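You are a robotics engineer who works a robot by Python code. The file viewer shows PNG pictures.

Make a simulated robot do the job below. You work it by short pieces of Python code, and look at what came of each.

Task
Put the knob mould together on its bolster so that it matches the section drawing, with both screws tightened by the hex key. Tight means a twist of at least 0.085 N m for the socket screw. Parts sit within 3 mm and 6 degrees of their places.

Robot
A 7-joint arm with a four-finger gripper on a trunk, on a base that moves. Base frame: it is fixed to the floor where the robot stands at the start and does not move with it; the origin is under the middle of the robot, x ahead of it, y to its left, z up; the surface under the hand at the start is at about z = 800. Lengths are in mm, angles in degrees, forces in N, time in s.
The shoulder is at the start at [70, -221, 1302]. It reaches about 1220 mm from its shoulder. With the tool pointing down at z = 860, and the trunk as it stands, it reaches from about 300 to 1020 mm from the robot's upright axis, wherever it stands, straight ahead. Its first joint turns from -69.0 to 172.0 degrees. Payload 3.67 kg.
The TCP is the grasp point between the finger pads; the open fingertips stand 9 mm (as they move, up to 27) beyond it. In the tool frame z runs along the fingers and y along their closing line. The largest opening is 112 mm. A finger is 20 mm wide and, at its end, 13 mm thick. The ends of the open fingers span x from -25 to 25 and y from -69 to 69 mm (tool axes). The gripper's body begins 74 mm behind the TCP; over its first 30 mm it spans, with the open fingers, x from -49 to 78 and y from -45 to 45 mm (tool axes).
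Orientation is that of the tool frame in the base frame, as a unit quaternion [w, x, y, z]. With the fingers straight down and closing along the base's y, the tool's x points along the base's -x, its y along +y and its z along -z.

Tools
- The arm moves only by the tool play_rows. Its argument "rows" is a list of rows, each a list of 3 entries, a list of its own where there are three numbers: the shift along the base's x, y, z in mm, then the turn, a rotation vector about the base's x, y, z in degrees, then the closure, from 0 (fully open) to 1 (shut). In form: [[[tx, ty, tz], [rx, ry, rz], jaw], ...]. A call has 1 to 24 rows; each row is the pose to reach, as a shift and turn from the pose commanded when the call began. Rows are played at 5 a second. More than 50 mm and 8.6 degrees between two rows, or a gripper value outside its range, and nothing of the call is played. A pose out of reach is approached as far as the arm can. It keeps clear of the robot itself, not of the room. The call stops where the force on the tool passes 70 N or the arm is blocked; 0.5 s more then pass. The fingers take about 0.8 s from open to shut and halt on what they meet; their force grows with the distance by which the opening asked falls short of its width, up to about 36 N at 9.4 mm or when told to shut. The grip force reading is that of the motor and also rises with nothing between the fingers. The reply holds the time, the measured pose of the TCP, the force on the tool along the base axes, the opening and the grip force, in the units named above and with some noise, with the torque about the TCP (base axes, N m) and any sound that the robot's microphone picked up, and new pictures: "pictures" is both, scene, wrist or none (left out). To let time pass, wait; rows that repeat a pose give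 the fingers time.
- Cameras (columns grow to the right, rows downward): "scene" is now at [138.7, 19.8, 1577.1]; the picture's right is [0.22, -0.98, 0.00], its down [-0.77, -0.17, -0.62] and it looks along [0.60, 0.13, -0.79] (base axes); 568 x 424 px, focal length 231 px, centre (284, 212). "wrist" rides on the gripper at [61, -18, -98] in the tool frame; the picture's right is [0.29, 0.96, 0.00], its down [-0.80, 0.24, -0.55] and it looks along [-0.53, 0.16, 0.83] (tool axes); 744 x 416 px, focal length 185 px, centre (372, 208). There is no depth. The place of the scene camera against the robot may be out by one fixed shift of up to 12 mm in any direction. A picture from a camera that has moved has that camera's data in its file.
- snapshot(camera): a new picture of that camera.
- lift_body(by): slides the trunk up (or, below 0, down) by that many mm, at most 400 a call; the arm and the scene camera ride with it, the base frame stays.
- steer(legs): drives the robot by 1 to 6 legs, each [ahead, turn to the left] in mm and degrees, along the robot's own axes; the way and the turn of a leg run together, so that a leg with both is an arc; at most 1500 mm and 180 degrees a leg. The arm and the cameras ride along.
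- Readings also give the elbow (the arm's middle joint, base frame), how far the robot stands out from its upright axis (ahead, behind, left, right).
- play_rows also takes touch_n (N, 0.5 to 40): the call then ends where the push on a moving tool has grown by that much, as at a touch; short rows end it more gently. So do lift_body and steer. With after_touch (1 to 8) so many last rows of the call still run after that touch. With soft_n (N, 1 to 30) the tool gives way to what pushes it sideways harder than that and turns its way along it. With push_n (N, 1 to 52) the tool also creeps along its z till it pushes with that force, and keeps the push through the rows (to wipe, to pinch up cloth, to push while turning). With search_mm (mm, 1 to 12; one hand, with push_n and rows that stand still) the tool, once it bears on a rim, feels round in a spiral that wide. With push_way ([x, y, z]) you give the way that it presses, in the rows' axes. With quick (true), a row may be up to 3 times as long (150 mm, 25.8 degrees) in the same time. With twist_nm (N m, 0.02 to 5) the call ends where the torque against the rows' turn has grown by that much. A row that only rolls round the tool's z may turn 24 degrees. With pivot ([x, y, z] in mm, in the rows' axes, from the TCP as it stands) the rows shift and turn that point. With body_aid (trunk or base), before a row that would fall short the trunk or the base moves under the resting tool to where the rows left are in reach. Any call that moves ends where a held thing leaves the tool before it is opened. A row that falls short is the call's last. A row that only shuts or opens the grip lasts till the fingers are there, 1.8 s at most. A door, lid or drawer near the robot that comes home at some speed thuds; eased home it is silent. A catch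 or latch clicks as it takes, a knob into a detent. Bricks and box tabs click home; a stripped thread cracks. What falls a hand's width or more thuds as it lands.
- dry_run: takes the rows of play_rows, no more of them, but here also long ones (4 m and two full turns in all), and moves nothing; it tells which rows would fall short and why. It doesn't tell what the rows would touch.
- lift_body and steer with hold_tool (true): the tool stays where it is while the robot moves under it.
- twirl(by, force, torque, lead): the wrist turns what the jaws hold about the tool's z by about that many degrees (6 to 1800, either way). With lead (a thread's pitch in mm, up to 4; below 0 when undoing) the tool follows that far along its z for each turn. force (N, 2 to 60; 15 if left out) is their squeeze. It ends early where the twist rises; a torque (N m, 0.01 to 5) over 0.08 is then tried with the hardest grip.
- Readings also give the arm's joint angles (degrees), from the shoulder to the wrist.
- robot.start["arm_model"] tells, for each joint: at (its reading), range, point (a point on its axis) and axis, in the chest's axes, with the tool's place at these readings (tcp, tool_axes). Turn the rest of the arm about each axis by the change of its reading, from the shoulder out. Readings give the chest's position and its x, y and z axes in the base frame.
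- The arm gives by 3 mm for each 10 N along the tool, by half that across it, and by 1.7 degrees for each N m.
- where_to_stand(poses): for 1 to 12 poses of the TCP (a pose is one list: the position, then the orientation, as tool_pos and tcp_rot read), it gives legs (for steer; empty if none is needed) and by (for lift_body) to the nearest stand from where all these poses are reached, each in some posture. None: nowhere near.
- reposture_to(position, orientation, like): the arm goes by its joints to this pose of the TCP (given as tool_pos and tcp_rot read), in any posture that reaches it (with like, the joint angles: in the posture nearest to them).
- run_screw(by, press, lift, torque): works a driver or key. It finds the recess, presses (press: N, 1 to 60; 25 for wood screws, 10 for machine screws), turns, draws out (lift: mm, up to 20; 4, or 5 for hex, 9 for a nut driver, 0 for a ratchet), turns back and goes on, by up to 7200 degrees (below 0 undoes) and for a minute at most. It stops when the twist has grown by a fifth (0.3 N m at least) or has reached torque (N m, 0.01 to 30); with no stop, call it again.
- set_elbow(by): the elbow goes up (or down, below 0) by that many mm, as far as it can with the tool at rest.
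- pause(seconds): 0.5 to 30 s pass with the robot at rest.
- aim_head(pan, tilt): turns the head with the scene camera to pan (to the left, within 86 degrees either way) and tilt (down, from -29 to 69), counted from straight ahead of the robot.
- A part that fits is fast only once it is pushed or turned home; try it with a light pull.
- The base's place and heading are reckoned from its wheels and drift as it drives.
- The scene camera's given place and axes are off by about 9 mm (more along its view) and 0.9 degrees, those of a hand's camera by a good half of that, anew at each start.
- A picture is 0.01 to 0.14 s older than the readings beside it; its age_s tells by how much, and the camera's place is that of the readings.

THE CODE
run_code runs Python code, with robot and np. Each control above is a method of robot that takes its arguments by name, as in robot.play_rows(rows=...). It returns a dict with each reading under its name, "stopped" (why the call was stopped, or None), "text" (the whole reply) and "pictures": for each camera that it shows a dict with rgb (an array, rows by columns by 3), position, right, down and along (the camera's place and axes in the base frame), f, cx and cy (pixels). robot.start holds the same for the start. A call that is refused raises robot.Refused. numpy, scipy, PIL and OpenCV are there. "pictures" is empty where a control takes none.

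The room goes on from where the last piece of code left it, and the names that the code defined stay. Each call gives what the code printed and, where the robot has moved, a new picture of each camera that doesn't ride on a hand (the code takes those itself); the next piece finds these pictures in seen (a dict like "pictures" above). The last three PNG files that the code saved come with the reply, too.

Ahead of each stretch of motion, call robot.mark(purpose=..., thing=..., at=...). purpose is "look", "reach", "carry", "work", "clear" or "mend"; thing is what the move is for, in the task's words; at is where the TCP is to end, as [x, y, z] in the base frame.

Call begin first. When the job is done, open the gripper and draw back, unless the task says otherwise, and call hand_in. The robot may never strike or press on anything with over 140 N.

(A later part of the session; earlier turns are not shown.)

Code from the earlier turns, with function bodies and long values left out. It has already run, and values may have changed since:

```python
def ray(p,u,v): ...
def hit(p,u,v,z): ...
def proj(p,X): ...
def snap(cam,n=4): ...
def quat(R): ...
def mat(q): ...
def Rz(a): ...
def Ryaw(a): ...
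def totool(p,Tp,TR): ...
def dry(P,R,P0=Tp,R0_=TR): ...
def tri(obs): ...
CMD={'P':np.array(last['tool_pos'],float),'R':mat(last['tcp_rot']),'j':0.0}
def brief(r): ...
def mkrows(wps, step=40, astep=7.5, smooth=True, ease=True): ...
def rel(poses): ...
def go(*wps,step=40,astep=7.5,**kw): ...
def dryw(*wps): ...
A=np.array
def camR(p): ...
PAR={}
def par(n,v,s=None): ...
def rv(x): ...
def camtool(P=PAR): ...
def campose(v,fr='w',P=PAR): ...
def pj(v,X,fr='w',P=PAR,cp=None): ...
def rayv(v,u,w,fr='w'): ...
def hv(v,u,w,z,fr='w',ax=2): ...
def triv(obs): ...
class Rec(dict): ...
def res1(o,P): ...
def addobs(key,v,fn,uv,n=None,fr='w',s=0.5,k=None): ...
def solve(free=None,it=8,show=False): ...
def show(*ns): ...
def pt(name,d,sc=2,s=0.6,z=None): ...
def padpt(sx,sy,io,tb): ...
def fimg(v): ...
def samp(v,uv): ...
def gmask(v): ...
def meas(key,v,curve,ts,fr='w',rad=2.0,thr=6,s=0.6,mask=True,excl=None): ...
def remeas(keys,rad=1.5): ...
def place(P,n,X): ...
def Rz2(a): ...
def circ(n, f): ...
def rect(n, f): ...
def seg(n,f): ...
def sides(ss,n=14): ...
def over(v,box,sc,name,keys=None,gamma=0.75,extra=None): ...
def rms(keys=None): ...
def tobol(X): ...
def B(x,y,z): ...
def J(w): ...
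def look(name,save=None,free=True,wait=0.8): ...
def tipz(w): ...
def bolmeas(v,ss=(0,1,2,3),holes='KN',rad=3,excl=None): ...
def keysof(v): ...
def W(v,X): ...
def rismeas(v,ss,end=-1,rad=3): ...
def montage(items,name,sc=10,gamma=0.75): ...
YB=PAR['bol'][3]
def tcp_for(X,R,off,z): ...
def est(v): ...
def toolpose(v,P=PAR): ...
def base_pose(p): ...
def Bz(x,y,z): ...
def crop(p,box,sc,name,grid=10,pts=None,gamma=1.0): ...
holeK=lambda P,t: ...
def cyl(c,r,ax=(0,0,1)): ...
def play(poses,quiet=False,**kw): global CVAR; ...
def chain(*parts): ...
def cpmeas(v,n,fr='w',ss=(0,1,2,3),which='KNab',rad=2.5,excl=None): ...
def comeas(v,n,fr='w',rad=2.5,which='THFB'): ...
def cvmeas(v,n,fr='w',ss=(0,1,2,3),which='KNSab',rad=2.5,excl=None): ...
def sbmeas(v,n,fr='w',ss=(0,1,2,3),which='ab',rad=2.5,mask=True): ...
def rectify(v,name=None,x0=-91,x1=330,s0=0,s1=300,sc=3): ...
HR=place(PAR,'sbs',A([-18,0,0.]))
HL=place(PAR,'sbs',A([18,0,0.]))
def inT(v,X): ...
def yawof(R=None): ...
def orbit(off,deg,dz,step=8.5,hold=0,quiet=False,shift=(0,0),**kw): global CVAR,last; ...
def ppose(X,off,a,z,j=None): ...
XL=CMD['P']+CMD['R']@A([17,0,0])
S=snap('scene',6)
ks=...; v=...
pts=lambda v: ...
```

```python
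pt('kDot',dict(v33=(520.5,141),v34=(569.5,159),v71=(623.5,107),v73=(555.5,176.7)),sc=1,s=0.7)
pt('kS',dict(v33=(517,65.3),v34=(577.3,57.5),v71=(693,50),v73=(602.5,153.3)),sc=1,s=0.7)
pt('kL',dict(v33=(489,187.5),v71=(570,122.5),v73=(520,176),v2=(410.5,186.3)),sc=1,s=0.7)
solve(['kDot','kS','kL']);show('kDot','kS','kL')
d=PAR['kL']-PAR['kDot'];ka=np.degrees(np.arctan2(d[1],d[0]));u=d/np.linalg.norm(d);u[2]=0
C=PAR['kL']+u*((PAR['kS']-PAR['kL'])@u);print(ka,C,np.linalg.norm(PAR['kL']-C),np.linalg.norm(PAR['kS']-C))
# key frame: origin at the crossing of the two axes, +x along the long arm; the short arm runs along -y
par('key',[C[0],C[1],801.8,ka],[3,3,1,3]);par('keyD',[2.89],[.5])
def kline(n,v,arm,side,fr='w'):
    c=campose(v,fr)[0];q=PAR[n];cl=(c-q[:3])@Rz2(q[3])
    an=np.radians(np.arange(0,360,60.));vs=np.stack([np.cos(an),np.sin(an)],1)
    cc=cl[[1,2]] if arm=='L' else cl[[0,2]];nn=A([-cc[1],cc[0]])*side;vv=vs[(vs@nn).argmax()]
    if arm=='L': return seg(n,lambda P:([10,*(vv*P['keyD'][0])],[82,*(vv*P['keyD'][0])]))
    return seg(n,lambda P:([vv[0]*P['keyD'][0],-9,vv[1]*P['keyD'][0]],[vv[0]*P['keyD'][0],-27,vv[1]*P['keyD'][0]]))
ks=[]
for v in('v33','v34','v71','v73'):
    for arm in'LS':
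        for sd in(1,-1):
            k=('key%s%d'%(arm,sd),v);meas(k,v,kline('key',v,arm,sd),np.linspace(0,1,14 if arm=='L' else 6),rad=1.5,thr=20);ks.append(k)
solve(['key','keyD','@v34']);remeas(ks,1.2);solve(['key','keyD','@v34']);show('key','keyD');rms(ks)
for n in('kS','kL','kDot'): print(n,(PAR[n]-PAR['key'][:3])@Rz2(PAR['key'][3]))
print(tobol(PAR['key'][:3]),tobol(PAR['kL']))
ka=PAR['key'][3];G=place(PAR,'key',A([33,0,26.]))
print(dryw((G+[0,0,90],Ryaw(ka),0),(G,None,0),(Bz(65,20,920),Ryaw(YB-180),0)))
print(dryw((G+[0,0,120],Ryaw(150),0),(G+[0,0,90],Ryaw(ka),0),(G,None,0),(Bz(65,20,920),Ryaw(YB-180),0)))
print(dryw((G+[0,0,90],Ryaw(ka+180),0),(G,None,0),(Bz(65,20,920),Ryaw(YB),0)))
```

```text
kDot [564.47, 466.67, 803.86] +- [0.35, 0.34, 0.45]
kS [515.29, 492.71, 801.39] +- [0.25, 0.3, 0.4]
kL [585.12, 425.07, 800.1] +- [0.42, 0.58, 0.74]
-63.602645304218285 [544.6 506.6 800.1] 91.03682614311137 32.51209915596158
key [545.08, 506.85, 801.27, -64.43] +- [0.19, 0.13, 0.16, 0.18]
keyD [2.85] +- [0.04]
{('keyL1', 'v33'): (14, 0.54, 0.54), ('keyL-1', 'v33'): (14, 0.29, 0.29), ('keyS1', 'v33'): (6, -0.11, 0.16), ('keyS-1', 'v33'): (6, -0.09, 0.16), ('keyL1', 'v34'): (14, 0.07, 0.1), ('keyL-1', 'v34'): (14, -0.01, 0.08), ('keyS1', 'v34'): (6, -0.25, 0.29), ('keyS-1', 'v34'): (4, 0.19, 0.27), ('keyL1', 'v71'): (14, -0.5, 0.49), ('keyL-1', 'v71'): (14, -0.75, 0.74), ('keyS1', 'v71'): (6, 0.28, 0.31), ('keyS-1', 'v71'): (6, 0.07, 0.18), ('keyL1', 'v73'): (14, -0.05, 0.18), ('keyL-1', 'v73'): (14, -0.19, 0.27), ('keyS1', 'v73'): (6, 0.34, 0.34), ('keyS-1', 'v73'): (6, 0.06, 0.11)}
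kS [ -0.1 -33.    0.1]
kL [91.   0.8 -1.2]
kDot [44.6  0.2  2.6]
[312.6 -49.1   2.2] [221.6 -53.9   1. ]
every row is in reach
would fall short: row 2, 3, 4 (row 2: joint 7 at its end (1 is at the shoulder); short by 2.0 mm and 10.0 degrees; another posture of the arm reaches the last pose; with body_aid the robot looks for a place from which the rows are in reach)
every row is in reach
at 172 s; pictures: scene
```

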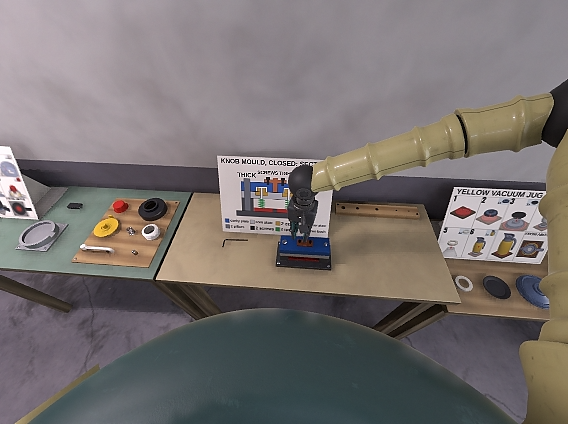

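```python
CMD['P']=CMD['P']+[0.3,-0.5,-0.6];CVAR=A([.1,.1,.15])
G=place(PAR,'key',A([34,0,0.]));G[2]=826
robot.mark(purpose='reach',thing='hex key',at=G.tolist())
go((Bz(110,-15,945),Ryaw(-15),None),(G+[8,-18,55],Ryaw(ka+4),J(22)),(G+[0,0,22],Ryaw(ka),None),astep=8.4);look('v74','a.png')
v='v74';k2=[]
for arm in'LS':
    for sd in(1,-1):
        k=('key%s%d'%(arm,sd),v);meas(k,v,kline('key',v,arm,sd),np.linspace(0,1,14 if arm=='L' else 6),rad=2.5,thr=20);k2.append(k)
solve(['key','keyD','@v34','@v71','@v73','@v74']);remeas(k2,1.2);solve(['key','keyD','@v34','@v71','@v73','@v74']);show('key');rms(k2);est(v)
print([inT(v,place(PAR,'key',A([x,0,0.]))) for x in(0,34,91)])
over(v,(320,100,420,240),7,'b.png')
print('edge',[tobol(hv(*a,799.2)) for a in(('v33',304.5,2),('v33',297.3,250),('v4',556.5,2),('v4',562,308),('v1',508,60))])
```

```text
t 175.4 pos [558.9, 476.2, 846.4] cmd [559.6 476.2 847.7] rerr [0.0, 0.0, -0.15] F [0.4, 0.5, 0.3] T [-0.05, 0.04, 0.02] w 22.9 gf 0.0 q [105.3, -20.1, 46.8, 88.1, -66.8, -44.1, 172.2] stop None
   > joints allow a turn about the tool's z of: [0.0, -350.0]
key [544.99, 506.76, 801.76, -64.33] +- [0.2, 0.16, 0.24, 0.14]
{('keyL1', 'v74'): (6, 0.05, 0.17), ('keyL-1', 'v74'): (14, -0.02, 0.11), ('keyS1', 'v74'): (6, 0.06, 0.14), ('keyS-1', 'v74'): (6, 0.1, 0.16)}
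v74 tp [-0.7  0.  -1.3] [0.0, 0.0, -0.15] cam [ 0.3 -0.1 -0.7] [0.0, 0.11, -0.15] fit [-0.5  1.1 -0.6] [0.05, 0.04, -0.09]
[array([32.7, -0. , 45.3]), array([-1.3,  0.1, 45.3]), array([-58.3,   0.3,  45.2])]
edge [array([306.7, 129.1,   0.1]), array([ 85.3, 128.3,   0.1]), array([-191. ,  127.9,    0.1]), array([395.5, 129.1,   0.1]), array([516.5, 129.8,   0.1])]
at 175 s; pictures: scene, a.png, b.png
```

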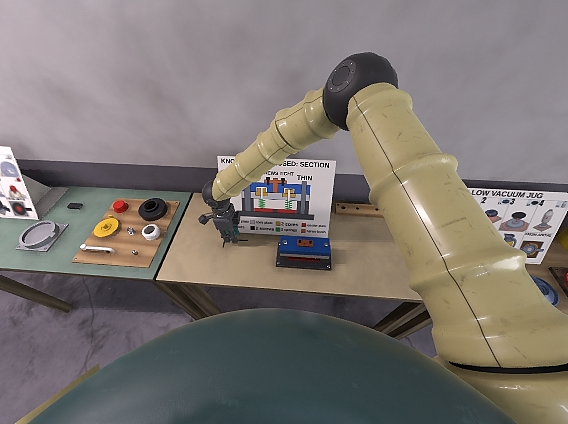

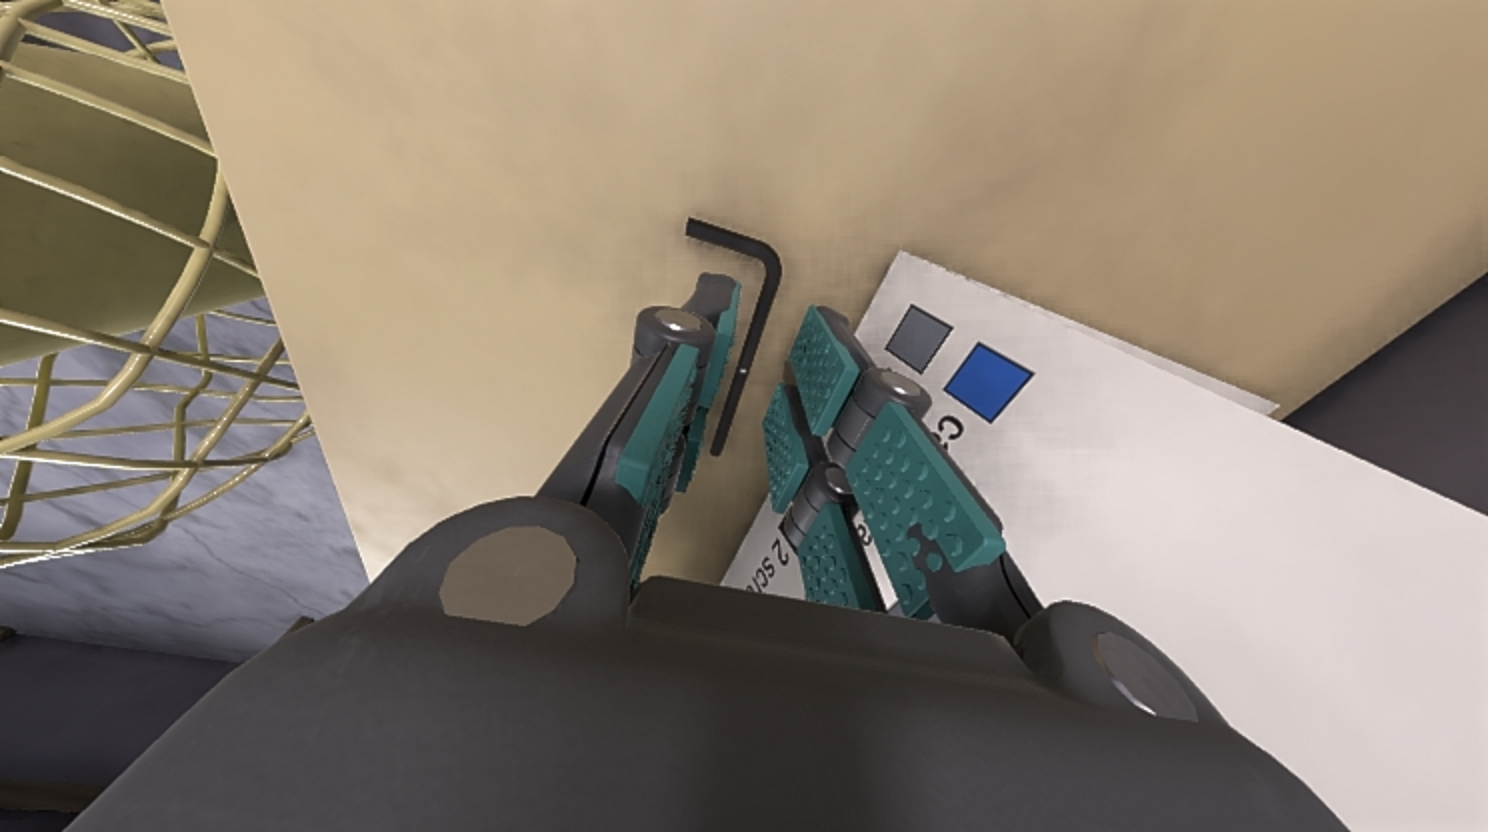

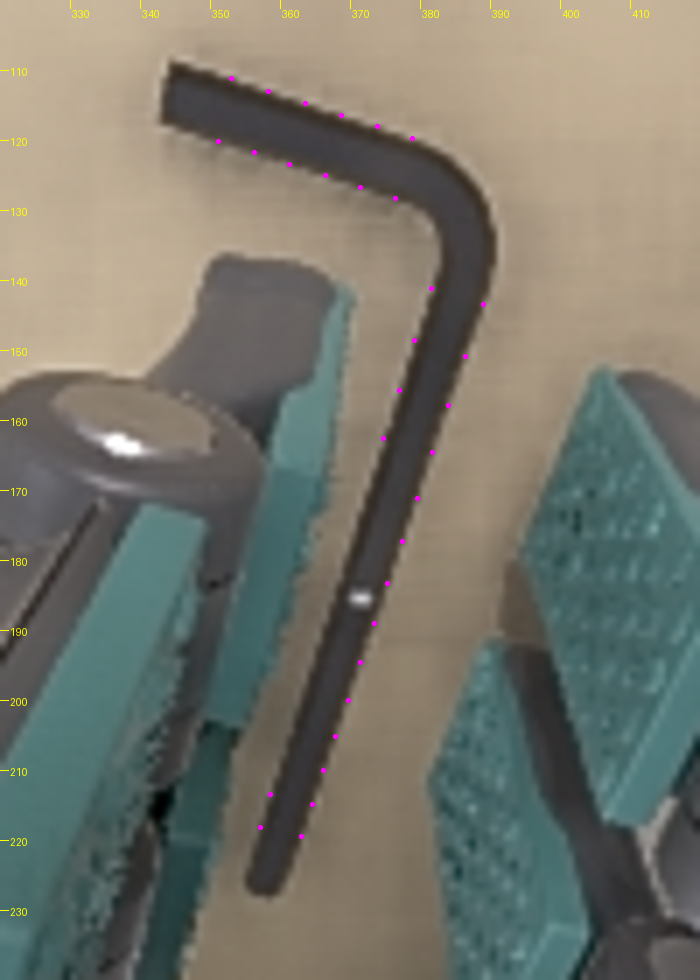

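```python
G=CMD['P']+CMD['R']@A([-1.8,0.1,0])
r=go(([G[0],G[1],833],None,J(14)),([G[0],G[1],821],None,None),step=3,touch_n=3)
ZT=r['tool_pos'][2]
if r['stopped']:
    r=go((CMD['P']+[0,0,-0.3],None,1.0));look('v75','a.png',free=False)
```

```text
t 177.8 pos [559.9, 475.6, 827.0] cmd [560.5 474.6 827. ] rerr [0.07, -0.32, -0.09] F [0.4, 0.6, -0.7] T [0.01, -0.01, 0.0] w 14.0 gf 0.1 q [104.3, -21.1, 44.8, 87.2, -67.3, -42.4, 172.6] stop stopped in row 9: the force on the tool changed by as much as was asked; the commanded pose now lies on the row's line, as far along as the tool got
   > joints allow a turn about the tool's z of: [0.0, -340.0]
   > stopped in row 9: the force on the tool changed by as much as was asked; the commanded pose now lies on the row's line, as far along as the tool got
t 178.4 pos [559.6, 475.1, 830.1] cmd [560.5 474.6 826.7] rerr [0.23, -0.28, -0.09] F [-1.0, -1.7, 9.3] T [-0.03, 0.01, 0.03] w 0.2 gf 28.1 q [104.5, -21.1, 45.0, 87.4, -67.3, -42.4, 172.6] stop None
   > joints allow a turn about the tool's z of: [0.0, -340.0]
at 178 s; pictures: scene, a.png
```

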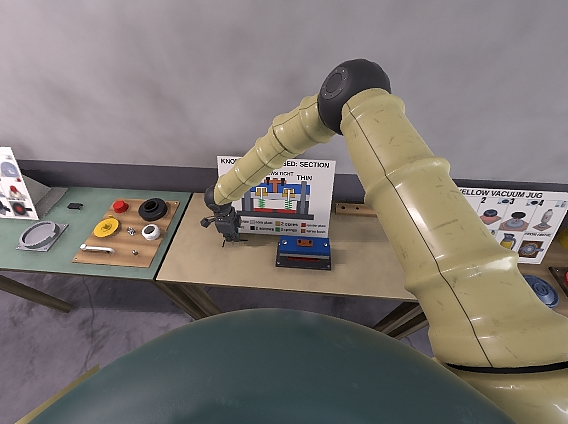

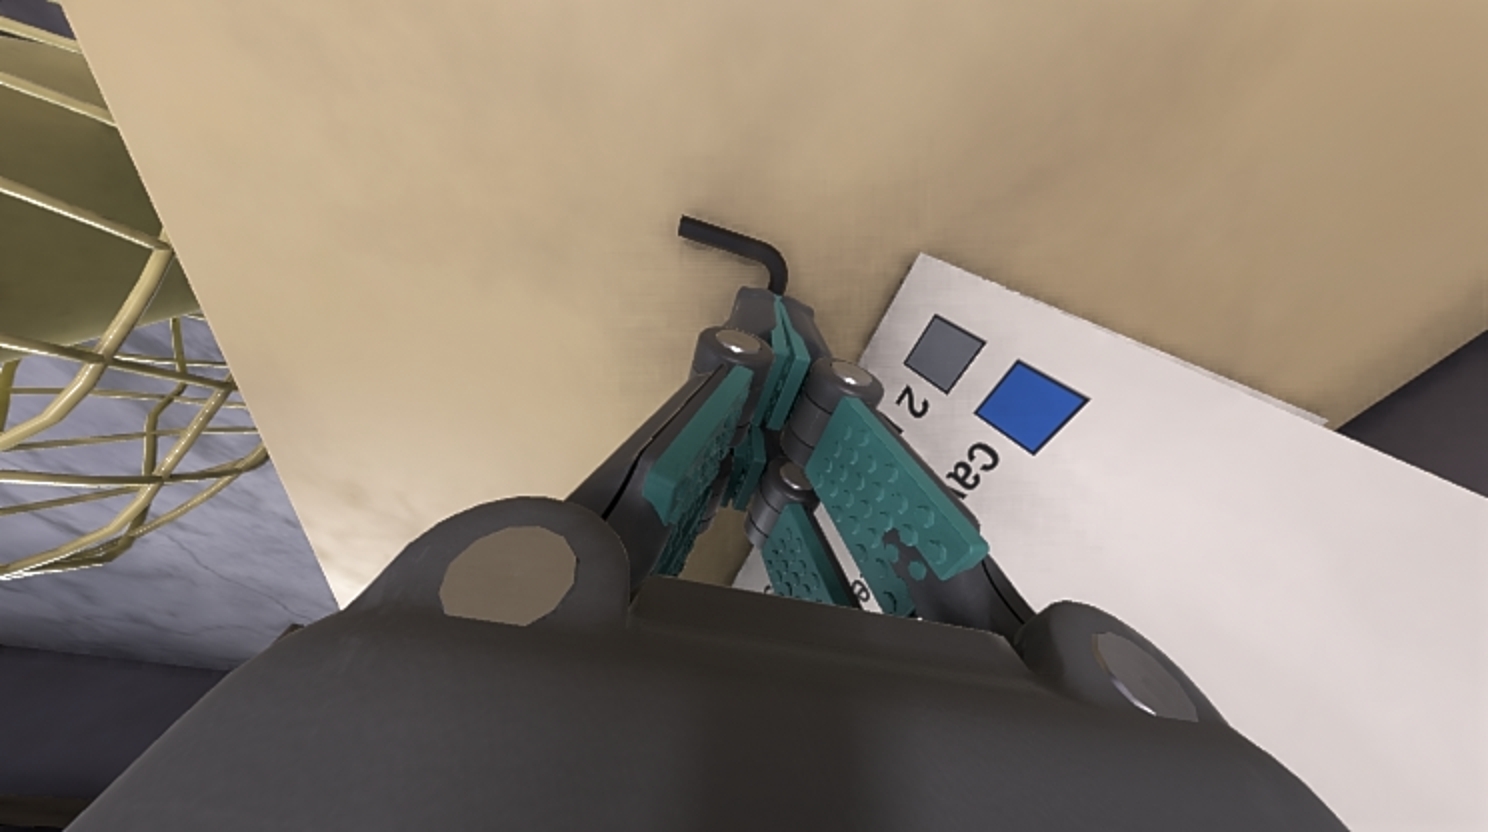

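```python
robot.mark(purpose='mend',thing='hex key',at=[G[0],G[1],825])
Rk=CMD['R']
play([(A([G[0],G[1],831]),Rk,1.0),(A([G[0],G[1],831]),Rk,J(14))])
r=play([(A([G[0],G[1],z]),Rk,J(14)) for z in(828,826,824,824,824)]);look('v76',free=False)
def keymeas(v,n='key',arms='LS',rad=2.5,fr='w',mask=True):
    k2=[]
    for arm in arms:
        for sd in(1,-1):
            k=(n+'%s%d'%(arm,sd),v);meas(k,v,kline(n,v,arm,sd,fr),np.linspace(0,1,14 if arm=='L' else 6),fr,rad=rad,thr=20,mask=mask);k2.append(k)
    return k2
v='v76';k2=keymeas(v,arms='S');solve(['@'+v]);est(v)
montage([('v75',(330,100,420,200)),(v,(330,100,420,200),list(pj(v,[[x,0,23.8] for x in(-20,-10,0,10,20,30)],'t')))],'b.png',sc=9,gamma=0.6)
```

```text
t 179.1 pos [558.7, 475.3, 832.4] cmd [560.5 474.6 831. ] rerr [0.17, -0.38, -0.09] F [0.1, -0.2, 3.3] T [0.0, 0.01, 0.0] w 13.8 gf 0.1 q [104.8, -21.1, 45.0, 87.7, -67.1, -42.4, 172.7] stop None
   > joints allow a turn about the tool's z of: [0.0, -350.0]
t 180.2 pos [559.5, 475.6, 829.9] cmd [560.5 474.6 824. ] rerr [0.1, -0.06, -0.09] F [-1.3, -2.1, 18.8] T [-0.11, 0.15, -0.03] w 13.6 gf 0.2 q [104.5, -21.0, 45.0, 87.4, -66.7, -42.5, 172.1] stop None
   > mean force: [-1.15, -2.12, 18.0]
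   > joints allow a turn about the tool's z of: [0.0, -350.0]
v76 tp [-1.   1.   5.9] [0.1, -0.06, -0.09] cam [-1.4 -0.5  7.9] [0.18, 0.06, -0.17] fit [-1.   0.3  5.5] [0.11, 0.0, -0.1]
at 180 s; pictures: scene, b.png
```

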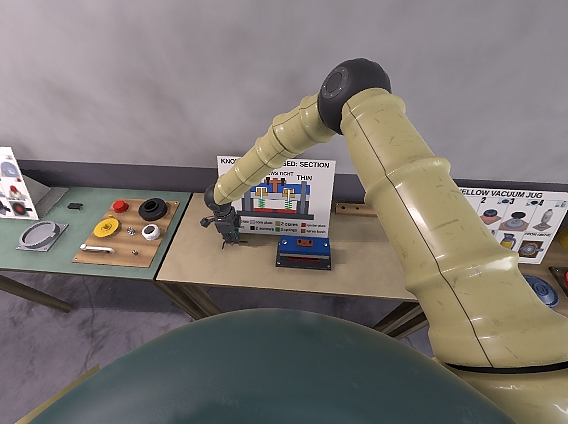

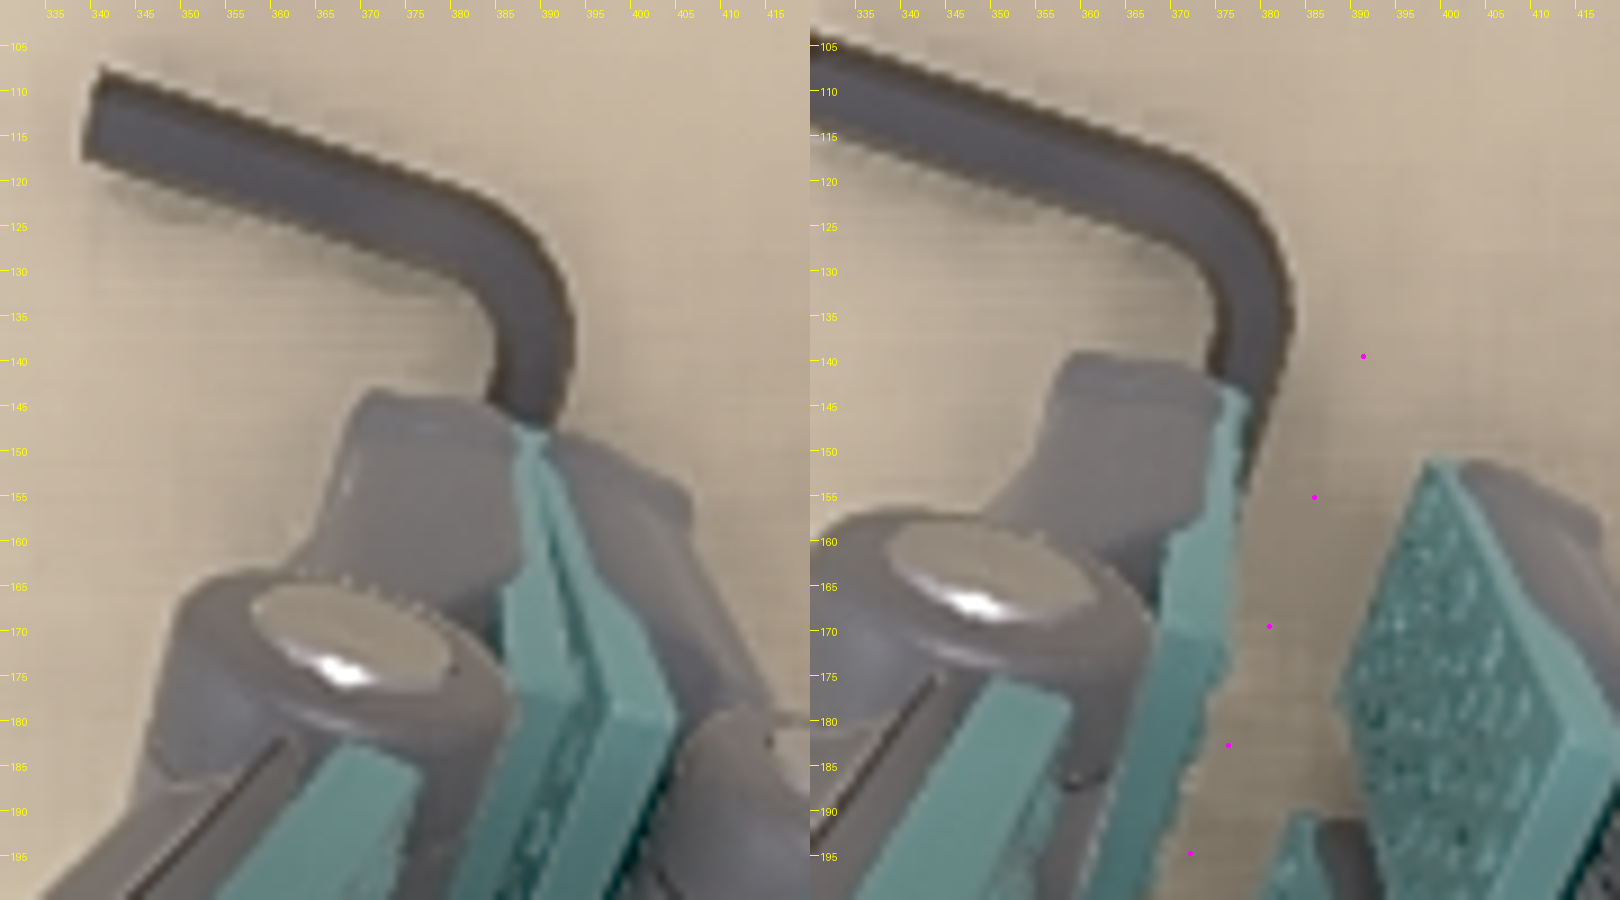

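```python
P1=A([G[0],G[1],836.5]);P2=P1+Rk@A([1.2,-6,0])
play([(P1,Rk,J(14)),(P2,Rk,J(20))]);look('v77')
v='v77';par('key2',PAR['key']+[*(Rk@A([0,-6.5,0]))[:2],0,0],[5,5,.01,5])
k2=keymeas(v,'key2',rad=3);solve(['key2']);remeas(k2,1.5);solve(['key2']);show('key2');rms(k2)
print([inT(v,place(PAR,'key2',A([x,0,0.]))) for x in(0,34,91)])
over(v,(320,100,420,240),7,'b.png')
```

```text
t 181.3 pos [554.3, 472.8, 836.3] cmd [554.6 473.1 836.5] rerr [0.0, 0.0, 0.01] F [-0.4, 0.5, 0.3] T [-0.02, -0.03, -0.01] w 20.2 gf 0.1 q [105.5, -21.2, 45.2, 88.5, -66.3, -42.1, 172.6] stop None
   > joints allow a turn about the tool's z of: [0.0, -350.0]
key2 [538.26, 503.0, 801.76, -64.44] +- [0.24, 0.11, 0.01, 0.28]
{('key2L1', 'v77'): (2, 0.1, 0.22), ('key2L-1', 'v77'): (14, -0.01, 0.14), ('key2S1', 'v77'): (6, 0.1, 0.17), ('key2S-1', 'v77'): (6, -0.07, 0.14)}
[array([34.1, -1.7, 34.8]), array([ 0.1, -1.7, 34.7]), array([-56.9,  -1.7,  34.7])]
at 181 s; pictures: scene, b.png
```

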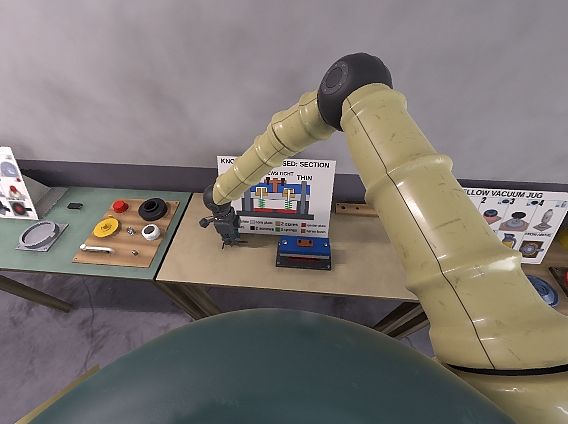

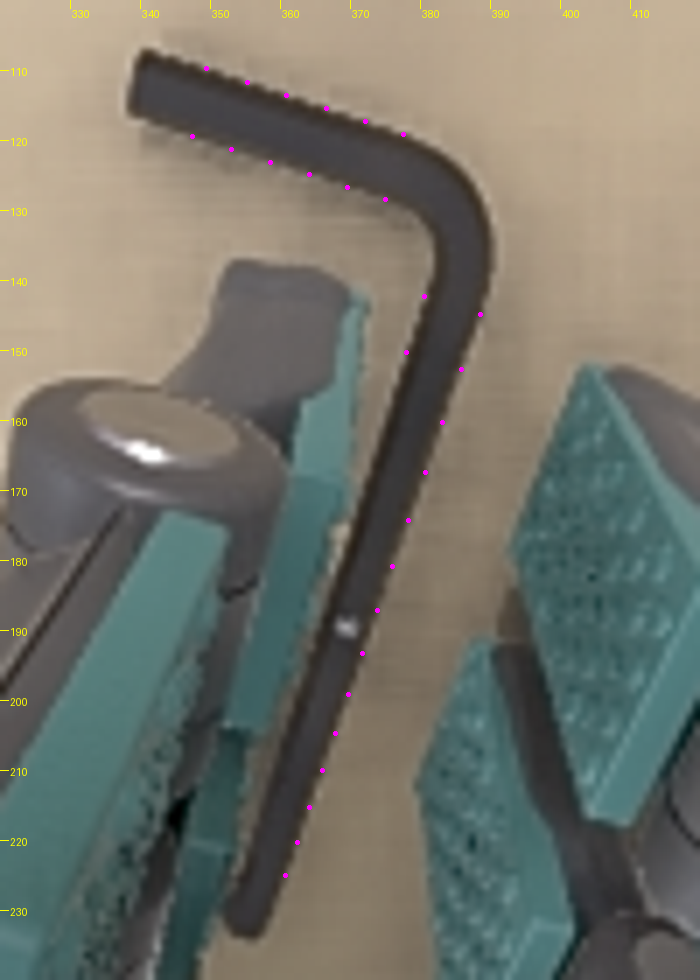

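```python
G=CMD['P']+Rk@A([0,-1.7,0])
r=play([(A([G[0],G[1],z]),Rk,J(13)) for z in(832,828,825.5,823.5)])
if r['tool_pos'][2]<828.5:
    r=play([(A([G[0],G[1],823.3]),Rk,J(8)),(A([G[0],G[1],823]),Rk,J(1.5))]);look('v78',free=False)
    montage([('v78',(330,100,420,200))],'b.png',sc=9,gamma=0.6)
```

```text
t 182.1 pos [551.5, 472.4, 828.1] cmd [553.  472.4 823.5] rerr [0.0, 0.0, 0.01] F [0.6, -0.1, 1.0] T [0.01, 0.01, 0.03] w 12.7 gf 0.1 q [105.8, -22.2, 43.9, 88.3, -65.2, -40.8, 172.3] stop None
   > out of reach, approached as far as the arm can: row 3 (row 3: the arm would meet the robot's body; short by 4.0 mm and 0.0 degrees)
   > joints allow a turn about the tool's z of: [0.0, -350.0]
t 183.1 pos [552.2, 473.2, 829.1] cmd [553.  472.4 823. ] rerr [0.0, 0.0, 0.01] F [0.8, -0.9, 3.8] T [-0.04, -0.03, -0.01] w 0.0 gf 28.3 q [105.8, -22.2, 44.0, 88.3, -65.2, -40.9, 172.3] stop None
   > joints allow a turn about the tool's z of: [0.0, -350.0]
at 183 s; pictures: scene, b.png
```

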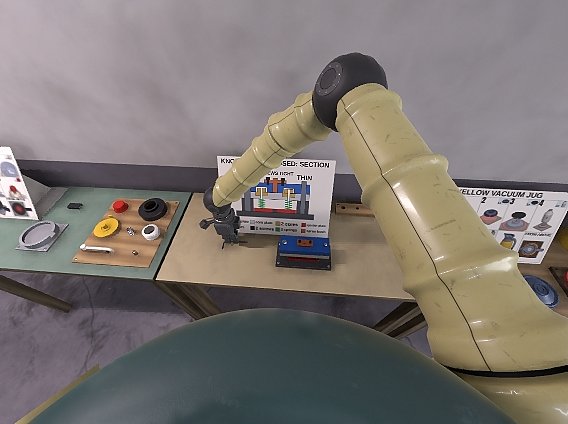

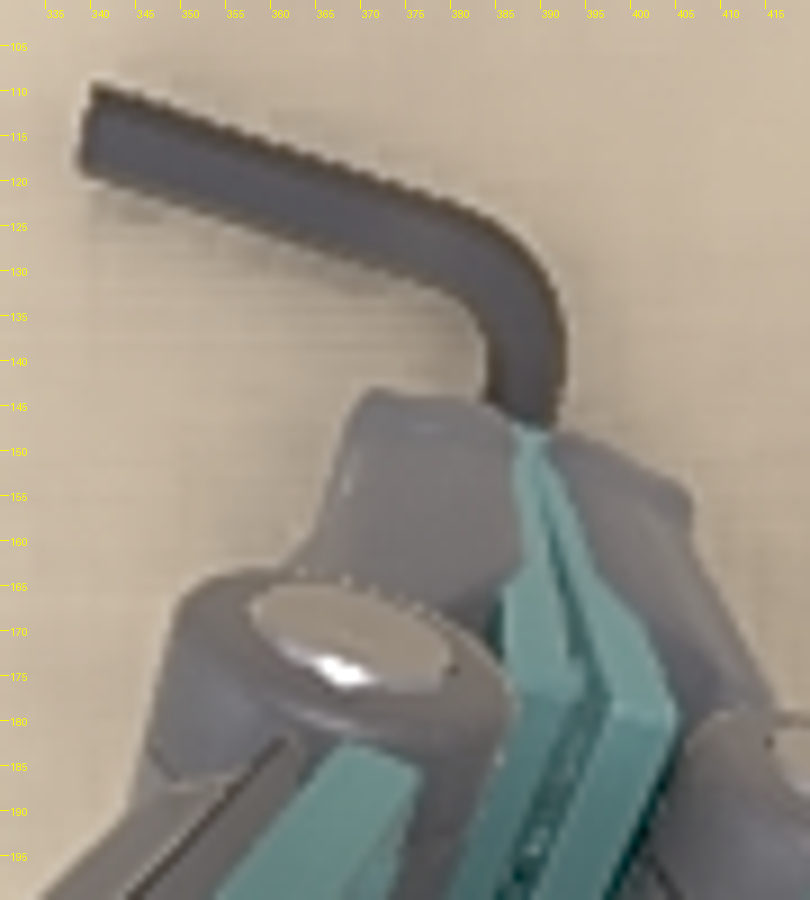

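```python
CMD['P'][2]=827.3;CVAR=A([.5,.5,2.])
r=play([(CMD['P']+[0,0,11],Rk,J(1.5)),(CMD['P']+[0,0,13],Rk,J(20))]);p1=A(r['tool_pos'])
r=robot.lift_body(by=-60,hold_tool=True);last=r;print(r['text'])
CMD['P']=A(r['tool_pos'],float);CVAR=A([.6,.6,.6])
look('v79',free=False)
v='v79';par('key3',PAR['key2'],[5,5,.01,5])
k2=keymeas(v,'key3',rad=3);solve(['key3']);remeas(k2,1.5);solve(['key3']);show('key3');rms(k2);est(v)
print([inT(v,place(PAR,'key3',A([x,0,0.]))) for x in(0,34,91)])
print(dryw((CMD['P']-[0,0,22],None,0)))
```

```text
t 184.1 pos [552.1, 473.6, 841.3] cmd [553.  472.4 840.3] rerr [-0.06, -0.1, 0.01] F [0.0, -0.5, 0.1] T [0.04, 0.02, 0.03] w 19.8 gf 0.1 q [107.0, -21.9, 44.6, 89.0, -64.4, -41.2, 172.0] stop None
   > joints allow a turn about the tool's z of: [0.0, -350.0]
time: 185.6
tool_pos: [553.3, 473.4, 842.7]
tcp_rot: [0.0, 0.534, 0.846, 0.0]
wrist_force: [0.0, -0.6, 0.3]
torque: [0.0, 0.01, 0.01]
grip_width: 19.8
grasp_force: 0.3
joint angles: [111.5, -19.4, 48.8, 91.8, -62.6, -44.3, 171.3]
elbow: [621.0, 130.2, 1396.4]
trunk travel left (down, up): [-689.0, 151.0]
robot x, y, heading: [104.3, 13.3, 15.4]
stands out: [631.0, 280.0, 408.0, 307.0]
chest position: [108.6, 14.6, 1241.5]
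chest axes: [[0.9646, 0.2638, -0.0002], [-0.2638, 0.9646, 0.0001], [0.0002, 0.0, 1.0]]
head pan, tilt: [12.5, 51.9]
key3 [537.56, 503.03, 801.76, -64.59] +- [0.24, 0.11, 0.01, 0.29]
{('key3L1', 'v79'): (2, 0.01, 0.12), ('key3L-1', 'v79'): (14, 0.03, 0.14), ('key3S1', 'v79'): (6, -0.04, 0.16), ('key3S-1', 'v79'): (6, 0.09, 0.16)}
v79 tp [0. 0. 0.] [0.0, 0.0, -0.09] cam [-1.2 -1.1  0.4] [0.05, 0.06, -0.08] fit [-0.5 -0.4  0.2] [0.02, 0.02, -0.07]
[array([33.7, -0.8, 41.1]), array([-0.3, -0.9, 41.1]), array([-57.3,  -1. ,  41.1])]
every row is in reach
at 186 s; pictures: scene
```

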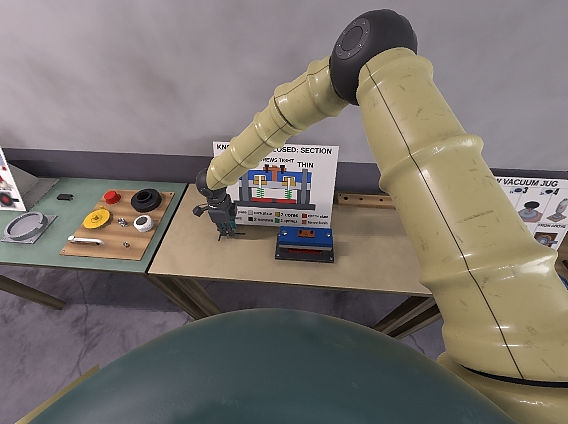

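```python
CMD['P']=CMD['P']+[-0.5,-0.4,0.2];CVAR=A([.25,.25,.25])
G=CMD['P']+Rk@A([-0.3,-0.9,0])
r=play([(A([G[0],G[1],z]),Rk,J(13)) for z in(835,829,826,823.5)])
if r['wrist_force'][2]>5 and r['tool_pos'][2]<828.5 and 'out of reach' not in r['text']:
    z=CMD['P'][2]
    r=play([(A([G[0],G[1],z-0.3]),Rk,J(8)),(A([G[0],G[1],z-0.8]),Rk,J(1.5))]);look('v80',free=False)
    montage([('v80',(330,100,420,200))],'b.png',sc=9,gamma=0.6)
```

```text
t 186.6 pos [552.9, 473.4, 826.5] cmd [552.1 472.3 823.5] rerr [-0.06, -0.1, 0.01] F [0.2, -1.2, 12.4] T [-0.12, 0.07, 0.01] w 12.8 gf 0.3 q [110.5, -20.2, 47.4, 91.1, -62.7, -43.2, 171.3] stop None
   > joints allow a turn about the tool's z of: [0.0, -350.0]
t 187.6 pos [549.9, 472.1, 826.4] cmd [552.1 472.3 822.7] rerr [-0.06, -0.1, 0.01] F [-0.6, -1.1, 11.1] T [-0.08, 0.01, 0.03] w 6.5 gf 33.5 q [110.5, -20.3, 47.4, 91.2, -62.7, -43.1, 171.4] stop None
   > joints allow a turn about the tool's z of: [0.0, -350.0]
at 188 s; pictures: scene, b.png
```

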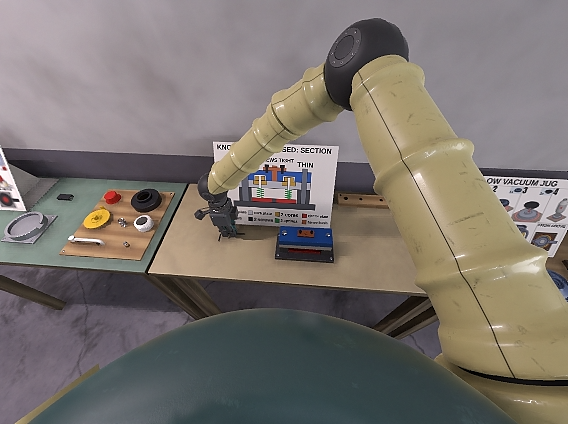

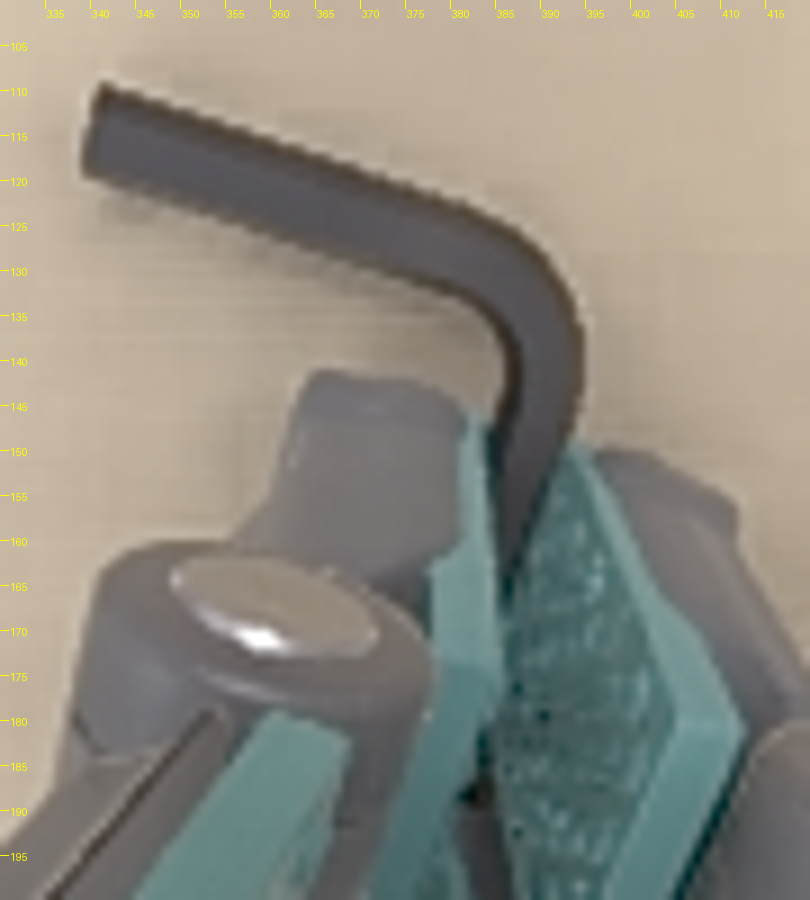

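```python
v='v80';par('keyT',[34,0,24.5,180],[3,3,.5,3])
k2=[]
for sd,xx in((1,1),(-1,-1)):
    k=('kTS%d'%sd,v);meas(k,v,seg('keyT',lambda P,xx=xx:([xx*2.89,9,0],[xx*2.89,28,0])),np.linspace(0,1,8),'t',rad=2.5,thr=20,mask=False);k2.append(k)
solve(['keyT']);show('keyT');rms(k2)
AE=YB-90
for xe in(250,200,170):
    print(xe,dryw((CMD['P']+[0,0,25],None,0),(Bz(xe,114,845),Ryaw(AE),0),(Bz(xe,114,822),None,0),(Bz(xe,135,845),Ryaw(AE+90),0),(Bz(xe,156,845),Ryaw(AE+180),0),(Bz(xe,156,806),None,0),(Bz(xe,156,870),None,0),(Bz(18,0,960),Ryaw(265),0),(Bz(18,0,940),Ryaw(110),0),(Bz(18,0,940),Ryaw(-45),0)))
```

```text
keyT [34.3, 0.0, 24.53, 180.09] +- [0.27, 3.0, 0.49, 0.76]
{('kTS1', 'v80'): (8, -0.05, 0.18), ('kTS-1', 'v80'): (8, 0.08, 0.18)}
250 every row is in reach
200 every row is in reach
170 every row is in reach
at 188 s; pictures: scene
```

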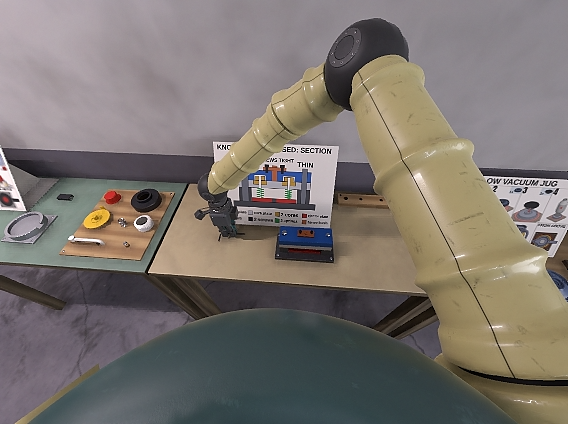

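```python
XE=210
robot.mark(purpose='carry',thing='hex key',at=Bz(XE,113,826.5).tolist())
r=play([(CMD['P']+[0,0,6],Rk,CMD['j']),(CMD['P']+[0,0,13],Rk,CMD['j'])])
if r['grip_width']>4.5:
    r=go((Bz(XE,110,837),Ryaw(AE),None),(Bz(XE,112,831),None,None),astep=8.4);look('v81','a.png')
```

```text
t 188.5 pos [551.3, 472.8, 834.1] cmd [552.1 472.3 835.7] rerr [-0.06, -0.1, 0.01] F [-0.1, -0.6, -0.3] T [0.0, 0.01, 0.0] w 6.5 gf 33.8 q [111.2, -19.7, 48.2, 91.8, -62.7, -43.7, 171.5] stop None
   > joints allow a turn about the tool's z of: [0.0, -350.0]
t 191.3 pos [438.5, 350.2, 830.5] cmd [437.5 349.7 830.8] rerr [0.04, 0.36, -0.14] F [0.1, -0.3, -1.1] T [0.0, 0.02, 0.0] w 6.5 gf 33.1 q [110.1, -13.0, 53.0, 115.2, -86.8, -44.5, 112.3] stop None
   > joints allow a turn about the tool's z of: [60.0, -280.0]
at 191 s; pictures: scene, a.png
```

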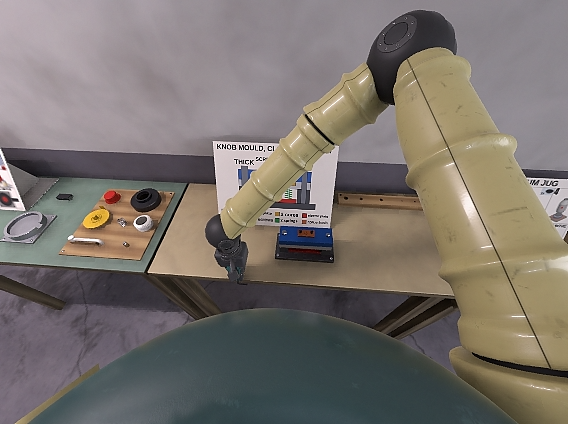

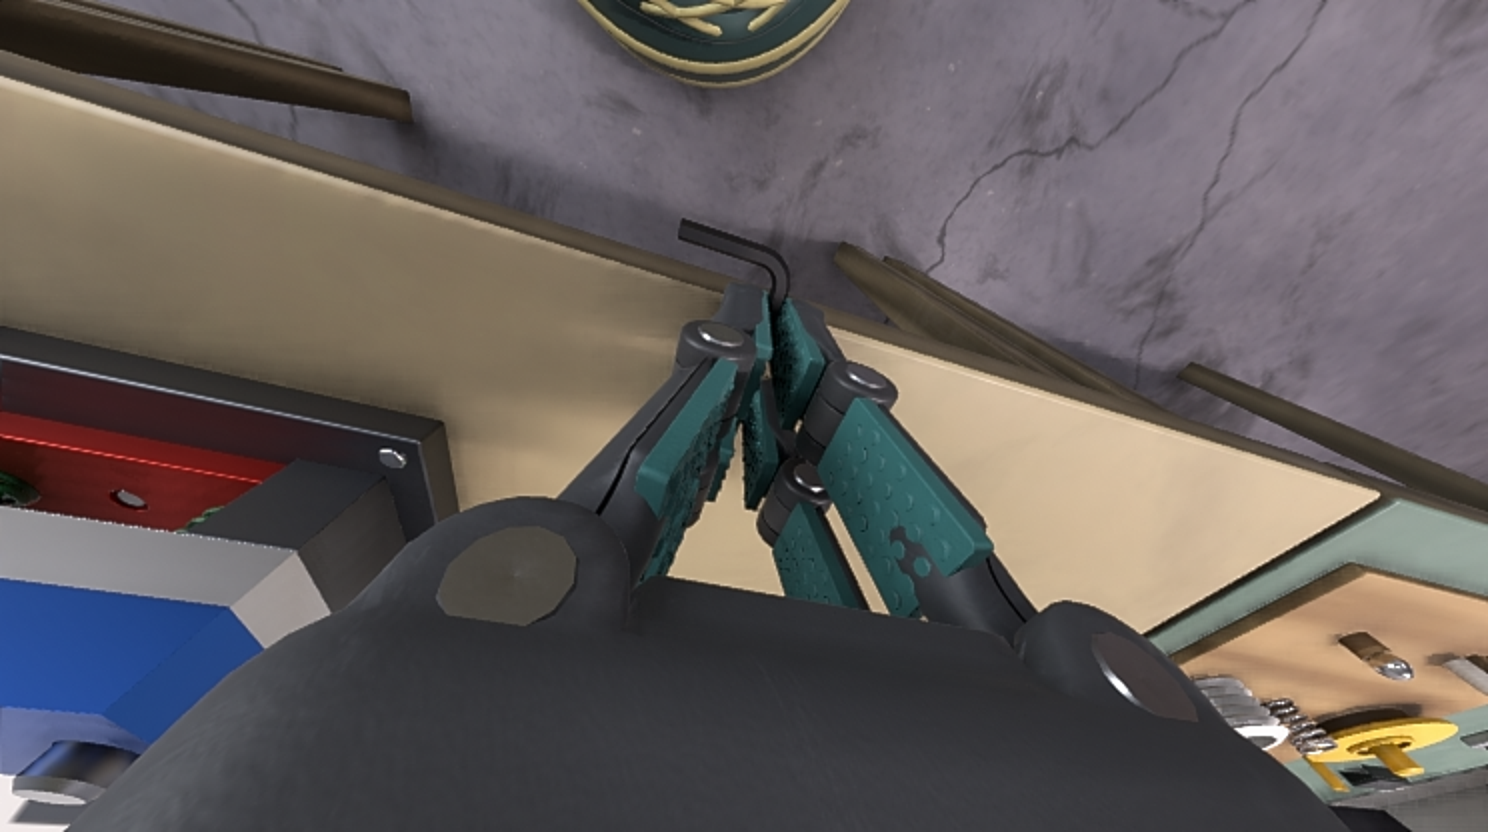

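```python
v='v81'
montage([(v,(290,95,450,190))],'b.png',sc=9,gamma=0.7)
t,R=toolpose(v)
for xx in(XE-50,XE+60):
    ys=np.arange(120,142,1.);uv=pj(v,[Bz(xx,y,799.3) for y in ys]);print(xx,[(y,int(g)) for y,g in zip(ys,samp(v,uv)[:,0])])
k2=[]
for sd,xx in((1,1),(-1,-1)):
    k=('kTS%d'%sd,v);meas(k,v,seg('keyT',lambda P,xx=xx:([xx*2.89,9,0],[xx*2.89,28,0])),np.linspace(0,1,8),'t',rad=2.5,thr=12,mask=False);k2.append(k)
solve(['keyT']);show('keyT');print(tobol(W(v,PAR['keyT'][:3])))
```

```text
160 [(np.float64(120.0), 119), (np.float64(121.0), 120), (np.float64(122.0), 120), (np.float64(123.0), 119), (np.float64(124.0), 120), (np.float64(125.0), 119), (np.float64(126.0), 119), (np.float64(127.0), 122), (np.float64(128.0), 131), (np.float64(129.0), 134), (np.float64(130.0), 79), (np.float64(131.0), 77), (np.float64(132.0), 84), (np.float64(133.0), 82), (np.float64(134.0), 74), (np.float64(135.0), 71), (np.float64(136.0), 85), (np.float64(137.0), 85), (np.float64(138.0), 85), (np.float64(139.0), 84), (np.float64(140.0), 83), (np.float64(141.0), 83)]
270 [(np.float64(120.0), 203), (np.float64(121.0), 205), (np.float64(122.0), 206), (np.float64(123.0), 206), (np.float64(124.0), 206), (np.float64(125.0), 206), (np.float64(126.0), 205), (np.float64(127.0), 213), (np.float64(128.0), 212), (np.float64(129.0), 195), (np.float64(130.0), 123), (np.float64(131.0), 88), (np.float64(132.0), 91), (np.float64(133.0), 91), (np.float64(134.0), 88), (np.float64(135.0), 79), (np.float64(136.0), 67), (np.float64(137.0), 59), (np.float64(138.0), 60), (np.float64(139.0), 63), (np.float64(140.0), 63), (np.float64(141.0), 65)]
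keyT [34.33, 0.02, 24.55, 180.01] +- [0.21, 3.0, 0.49, 0.56]
[209.9 145.5   7. ]
at 191 s; pictures: b.png
```

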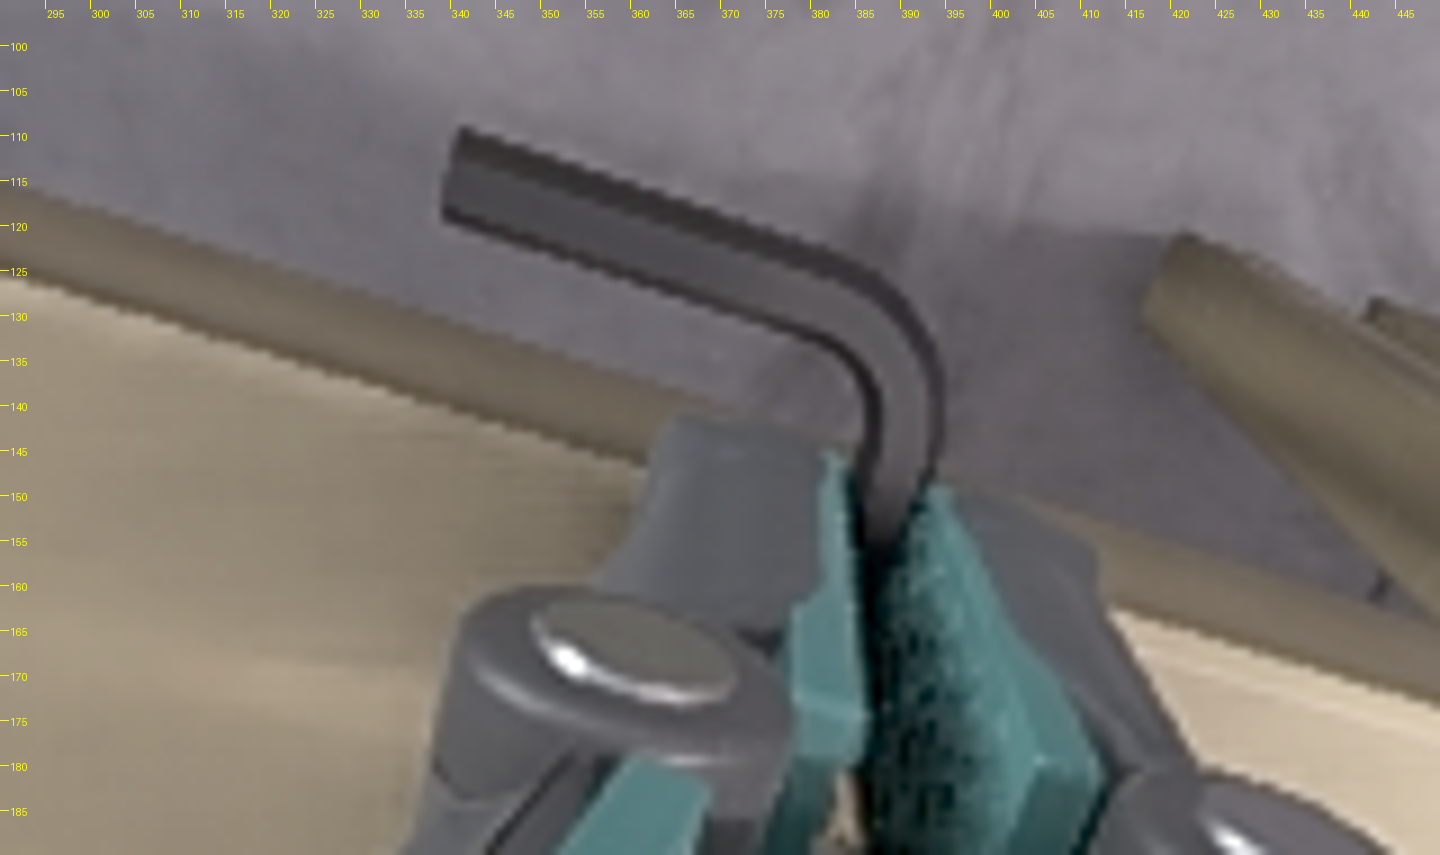

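```python
RE=Ryaw(AE);P=CMD['P']+RE@A([1.8,0,0])
play([(A([P[0],P[1],828.5]),RE,CMD['j']),(A([P[0],P[1],826.3]),RE,CMD['j'])])
r=play([(A([P[0],P[1],827.3]),RE,J(16))]);look('v82','a.png',wait=2.0)
montage([('v82',(330,100,420,200))],'b.png',sc=9,gamma=0.6)
```

```text
t 192.0 pos [435.1, 348.4, 826.2] cmd [435.9 348.9 826.3] rerr [0.27, -0.18, -0.14] F [0.8, 0.1, 1.0] T [0.0, -0.02, 0.01] w 6.5 gf 32.8 q [110.1, -13.6, 52.6, 115.3, -87.9, -44.1, 113.8] stop None
   > joints allow a turn about the tool's z of: [60.0, -280.0]
t 192.5 pos [435.5, 348.0, 828.4] cmd [435.9 348.9 827.3] rerr [0.27, -0.18, -0.14] F [-0.2, 1.0, 2.5] T [-0.04, -0.02, 0.01] w 15.5 gf 0.1 q [110.1, -13.6, 52.7, 115.3, -87.8, -44.1, 113.7] stop None
   > joints allow a turn about the tool's z of: [60.0, -280.0]
at 198 s; pictures: scene, a.png, b.png
```

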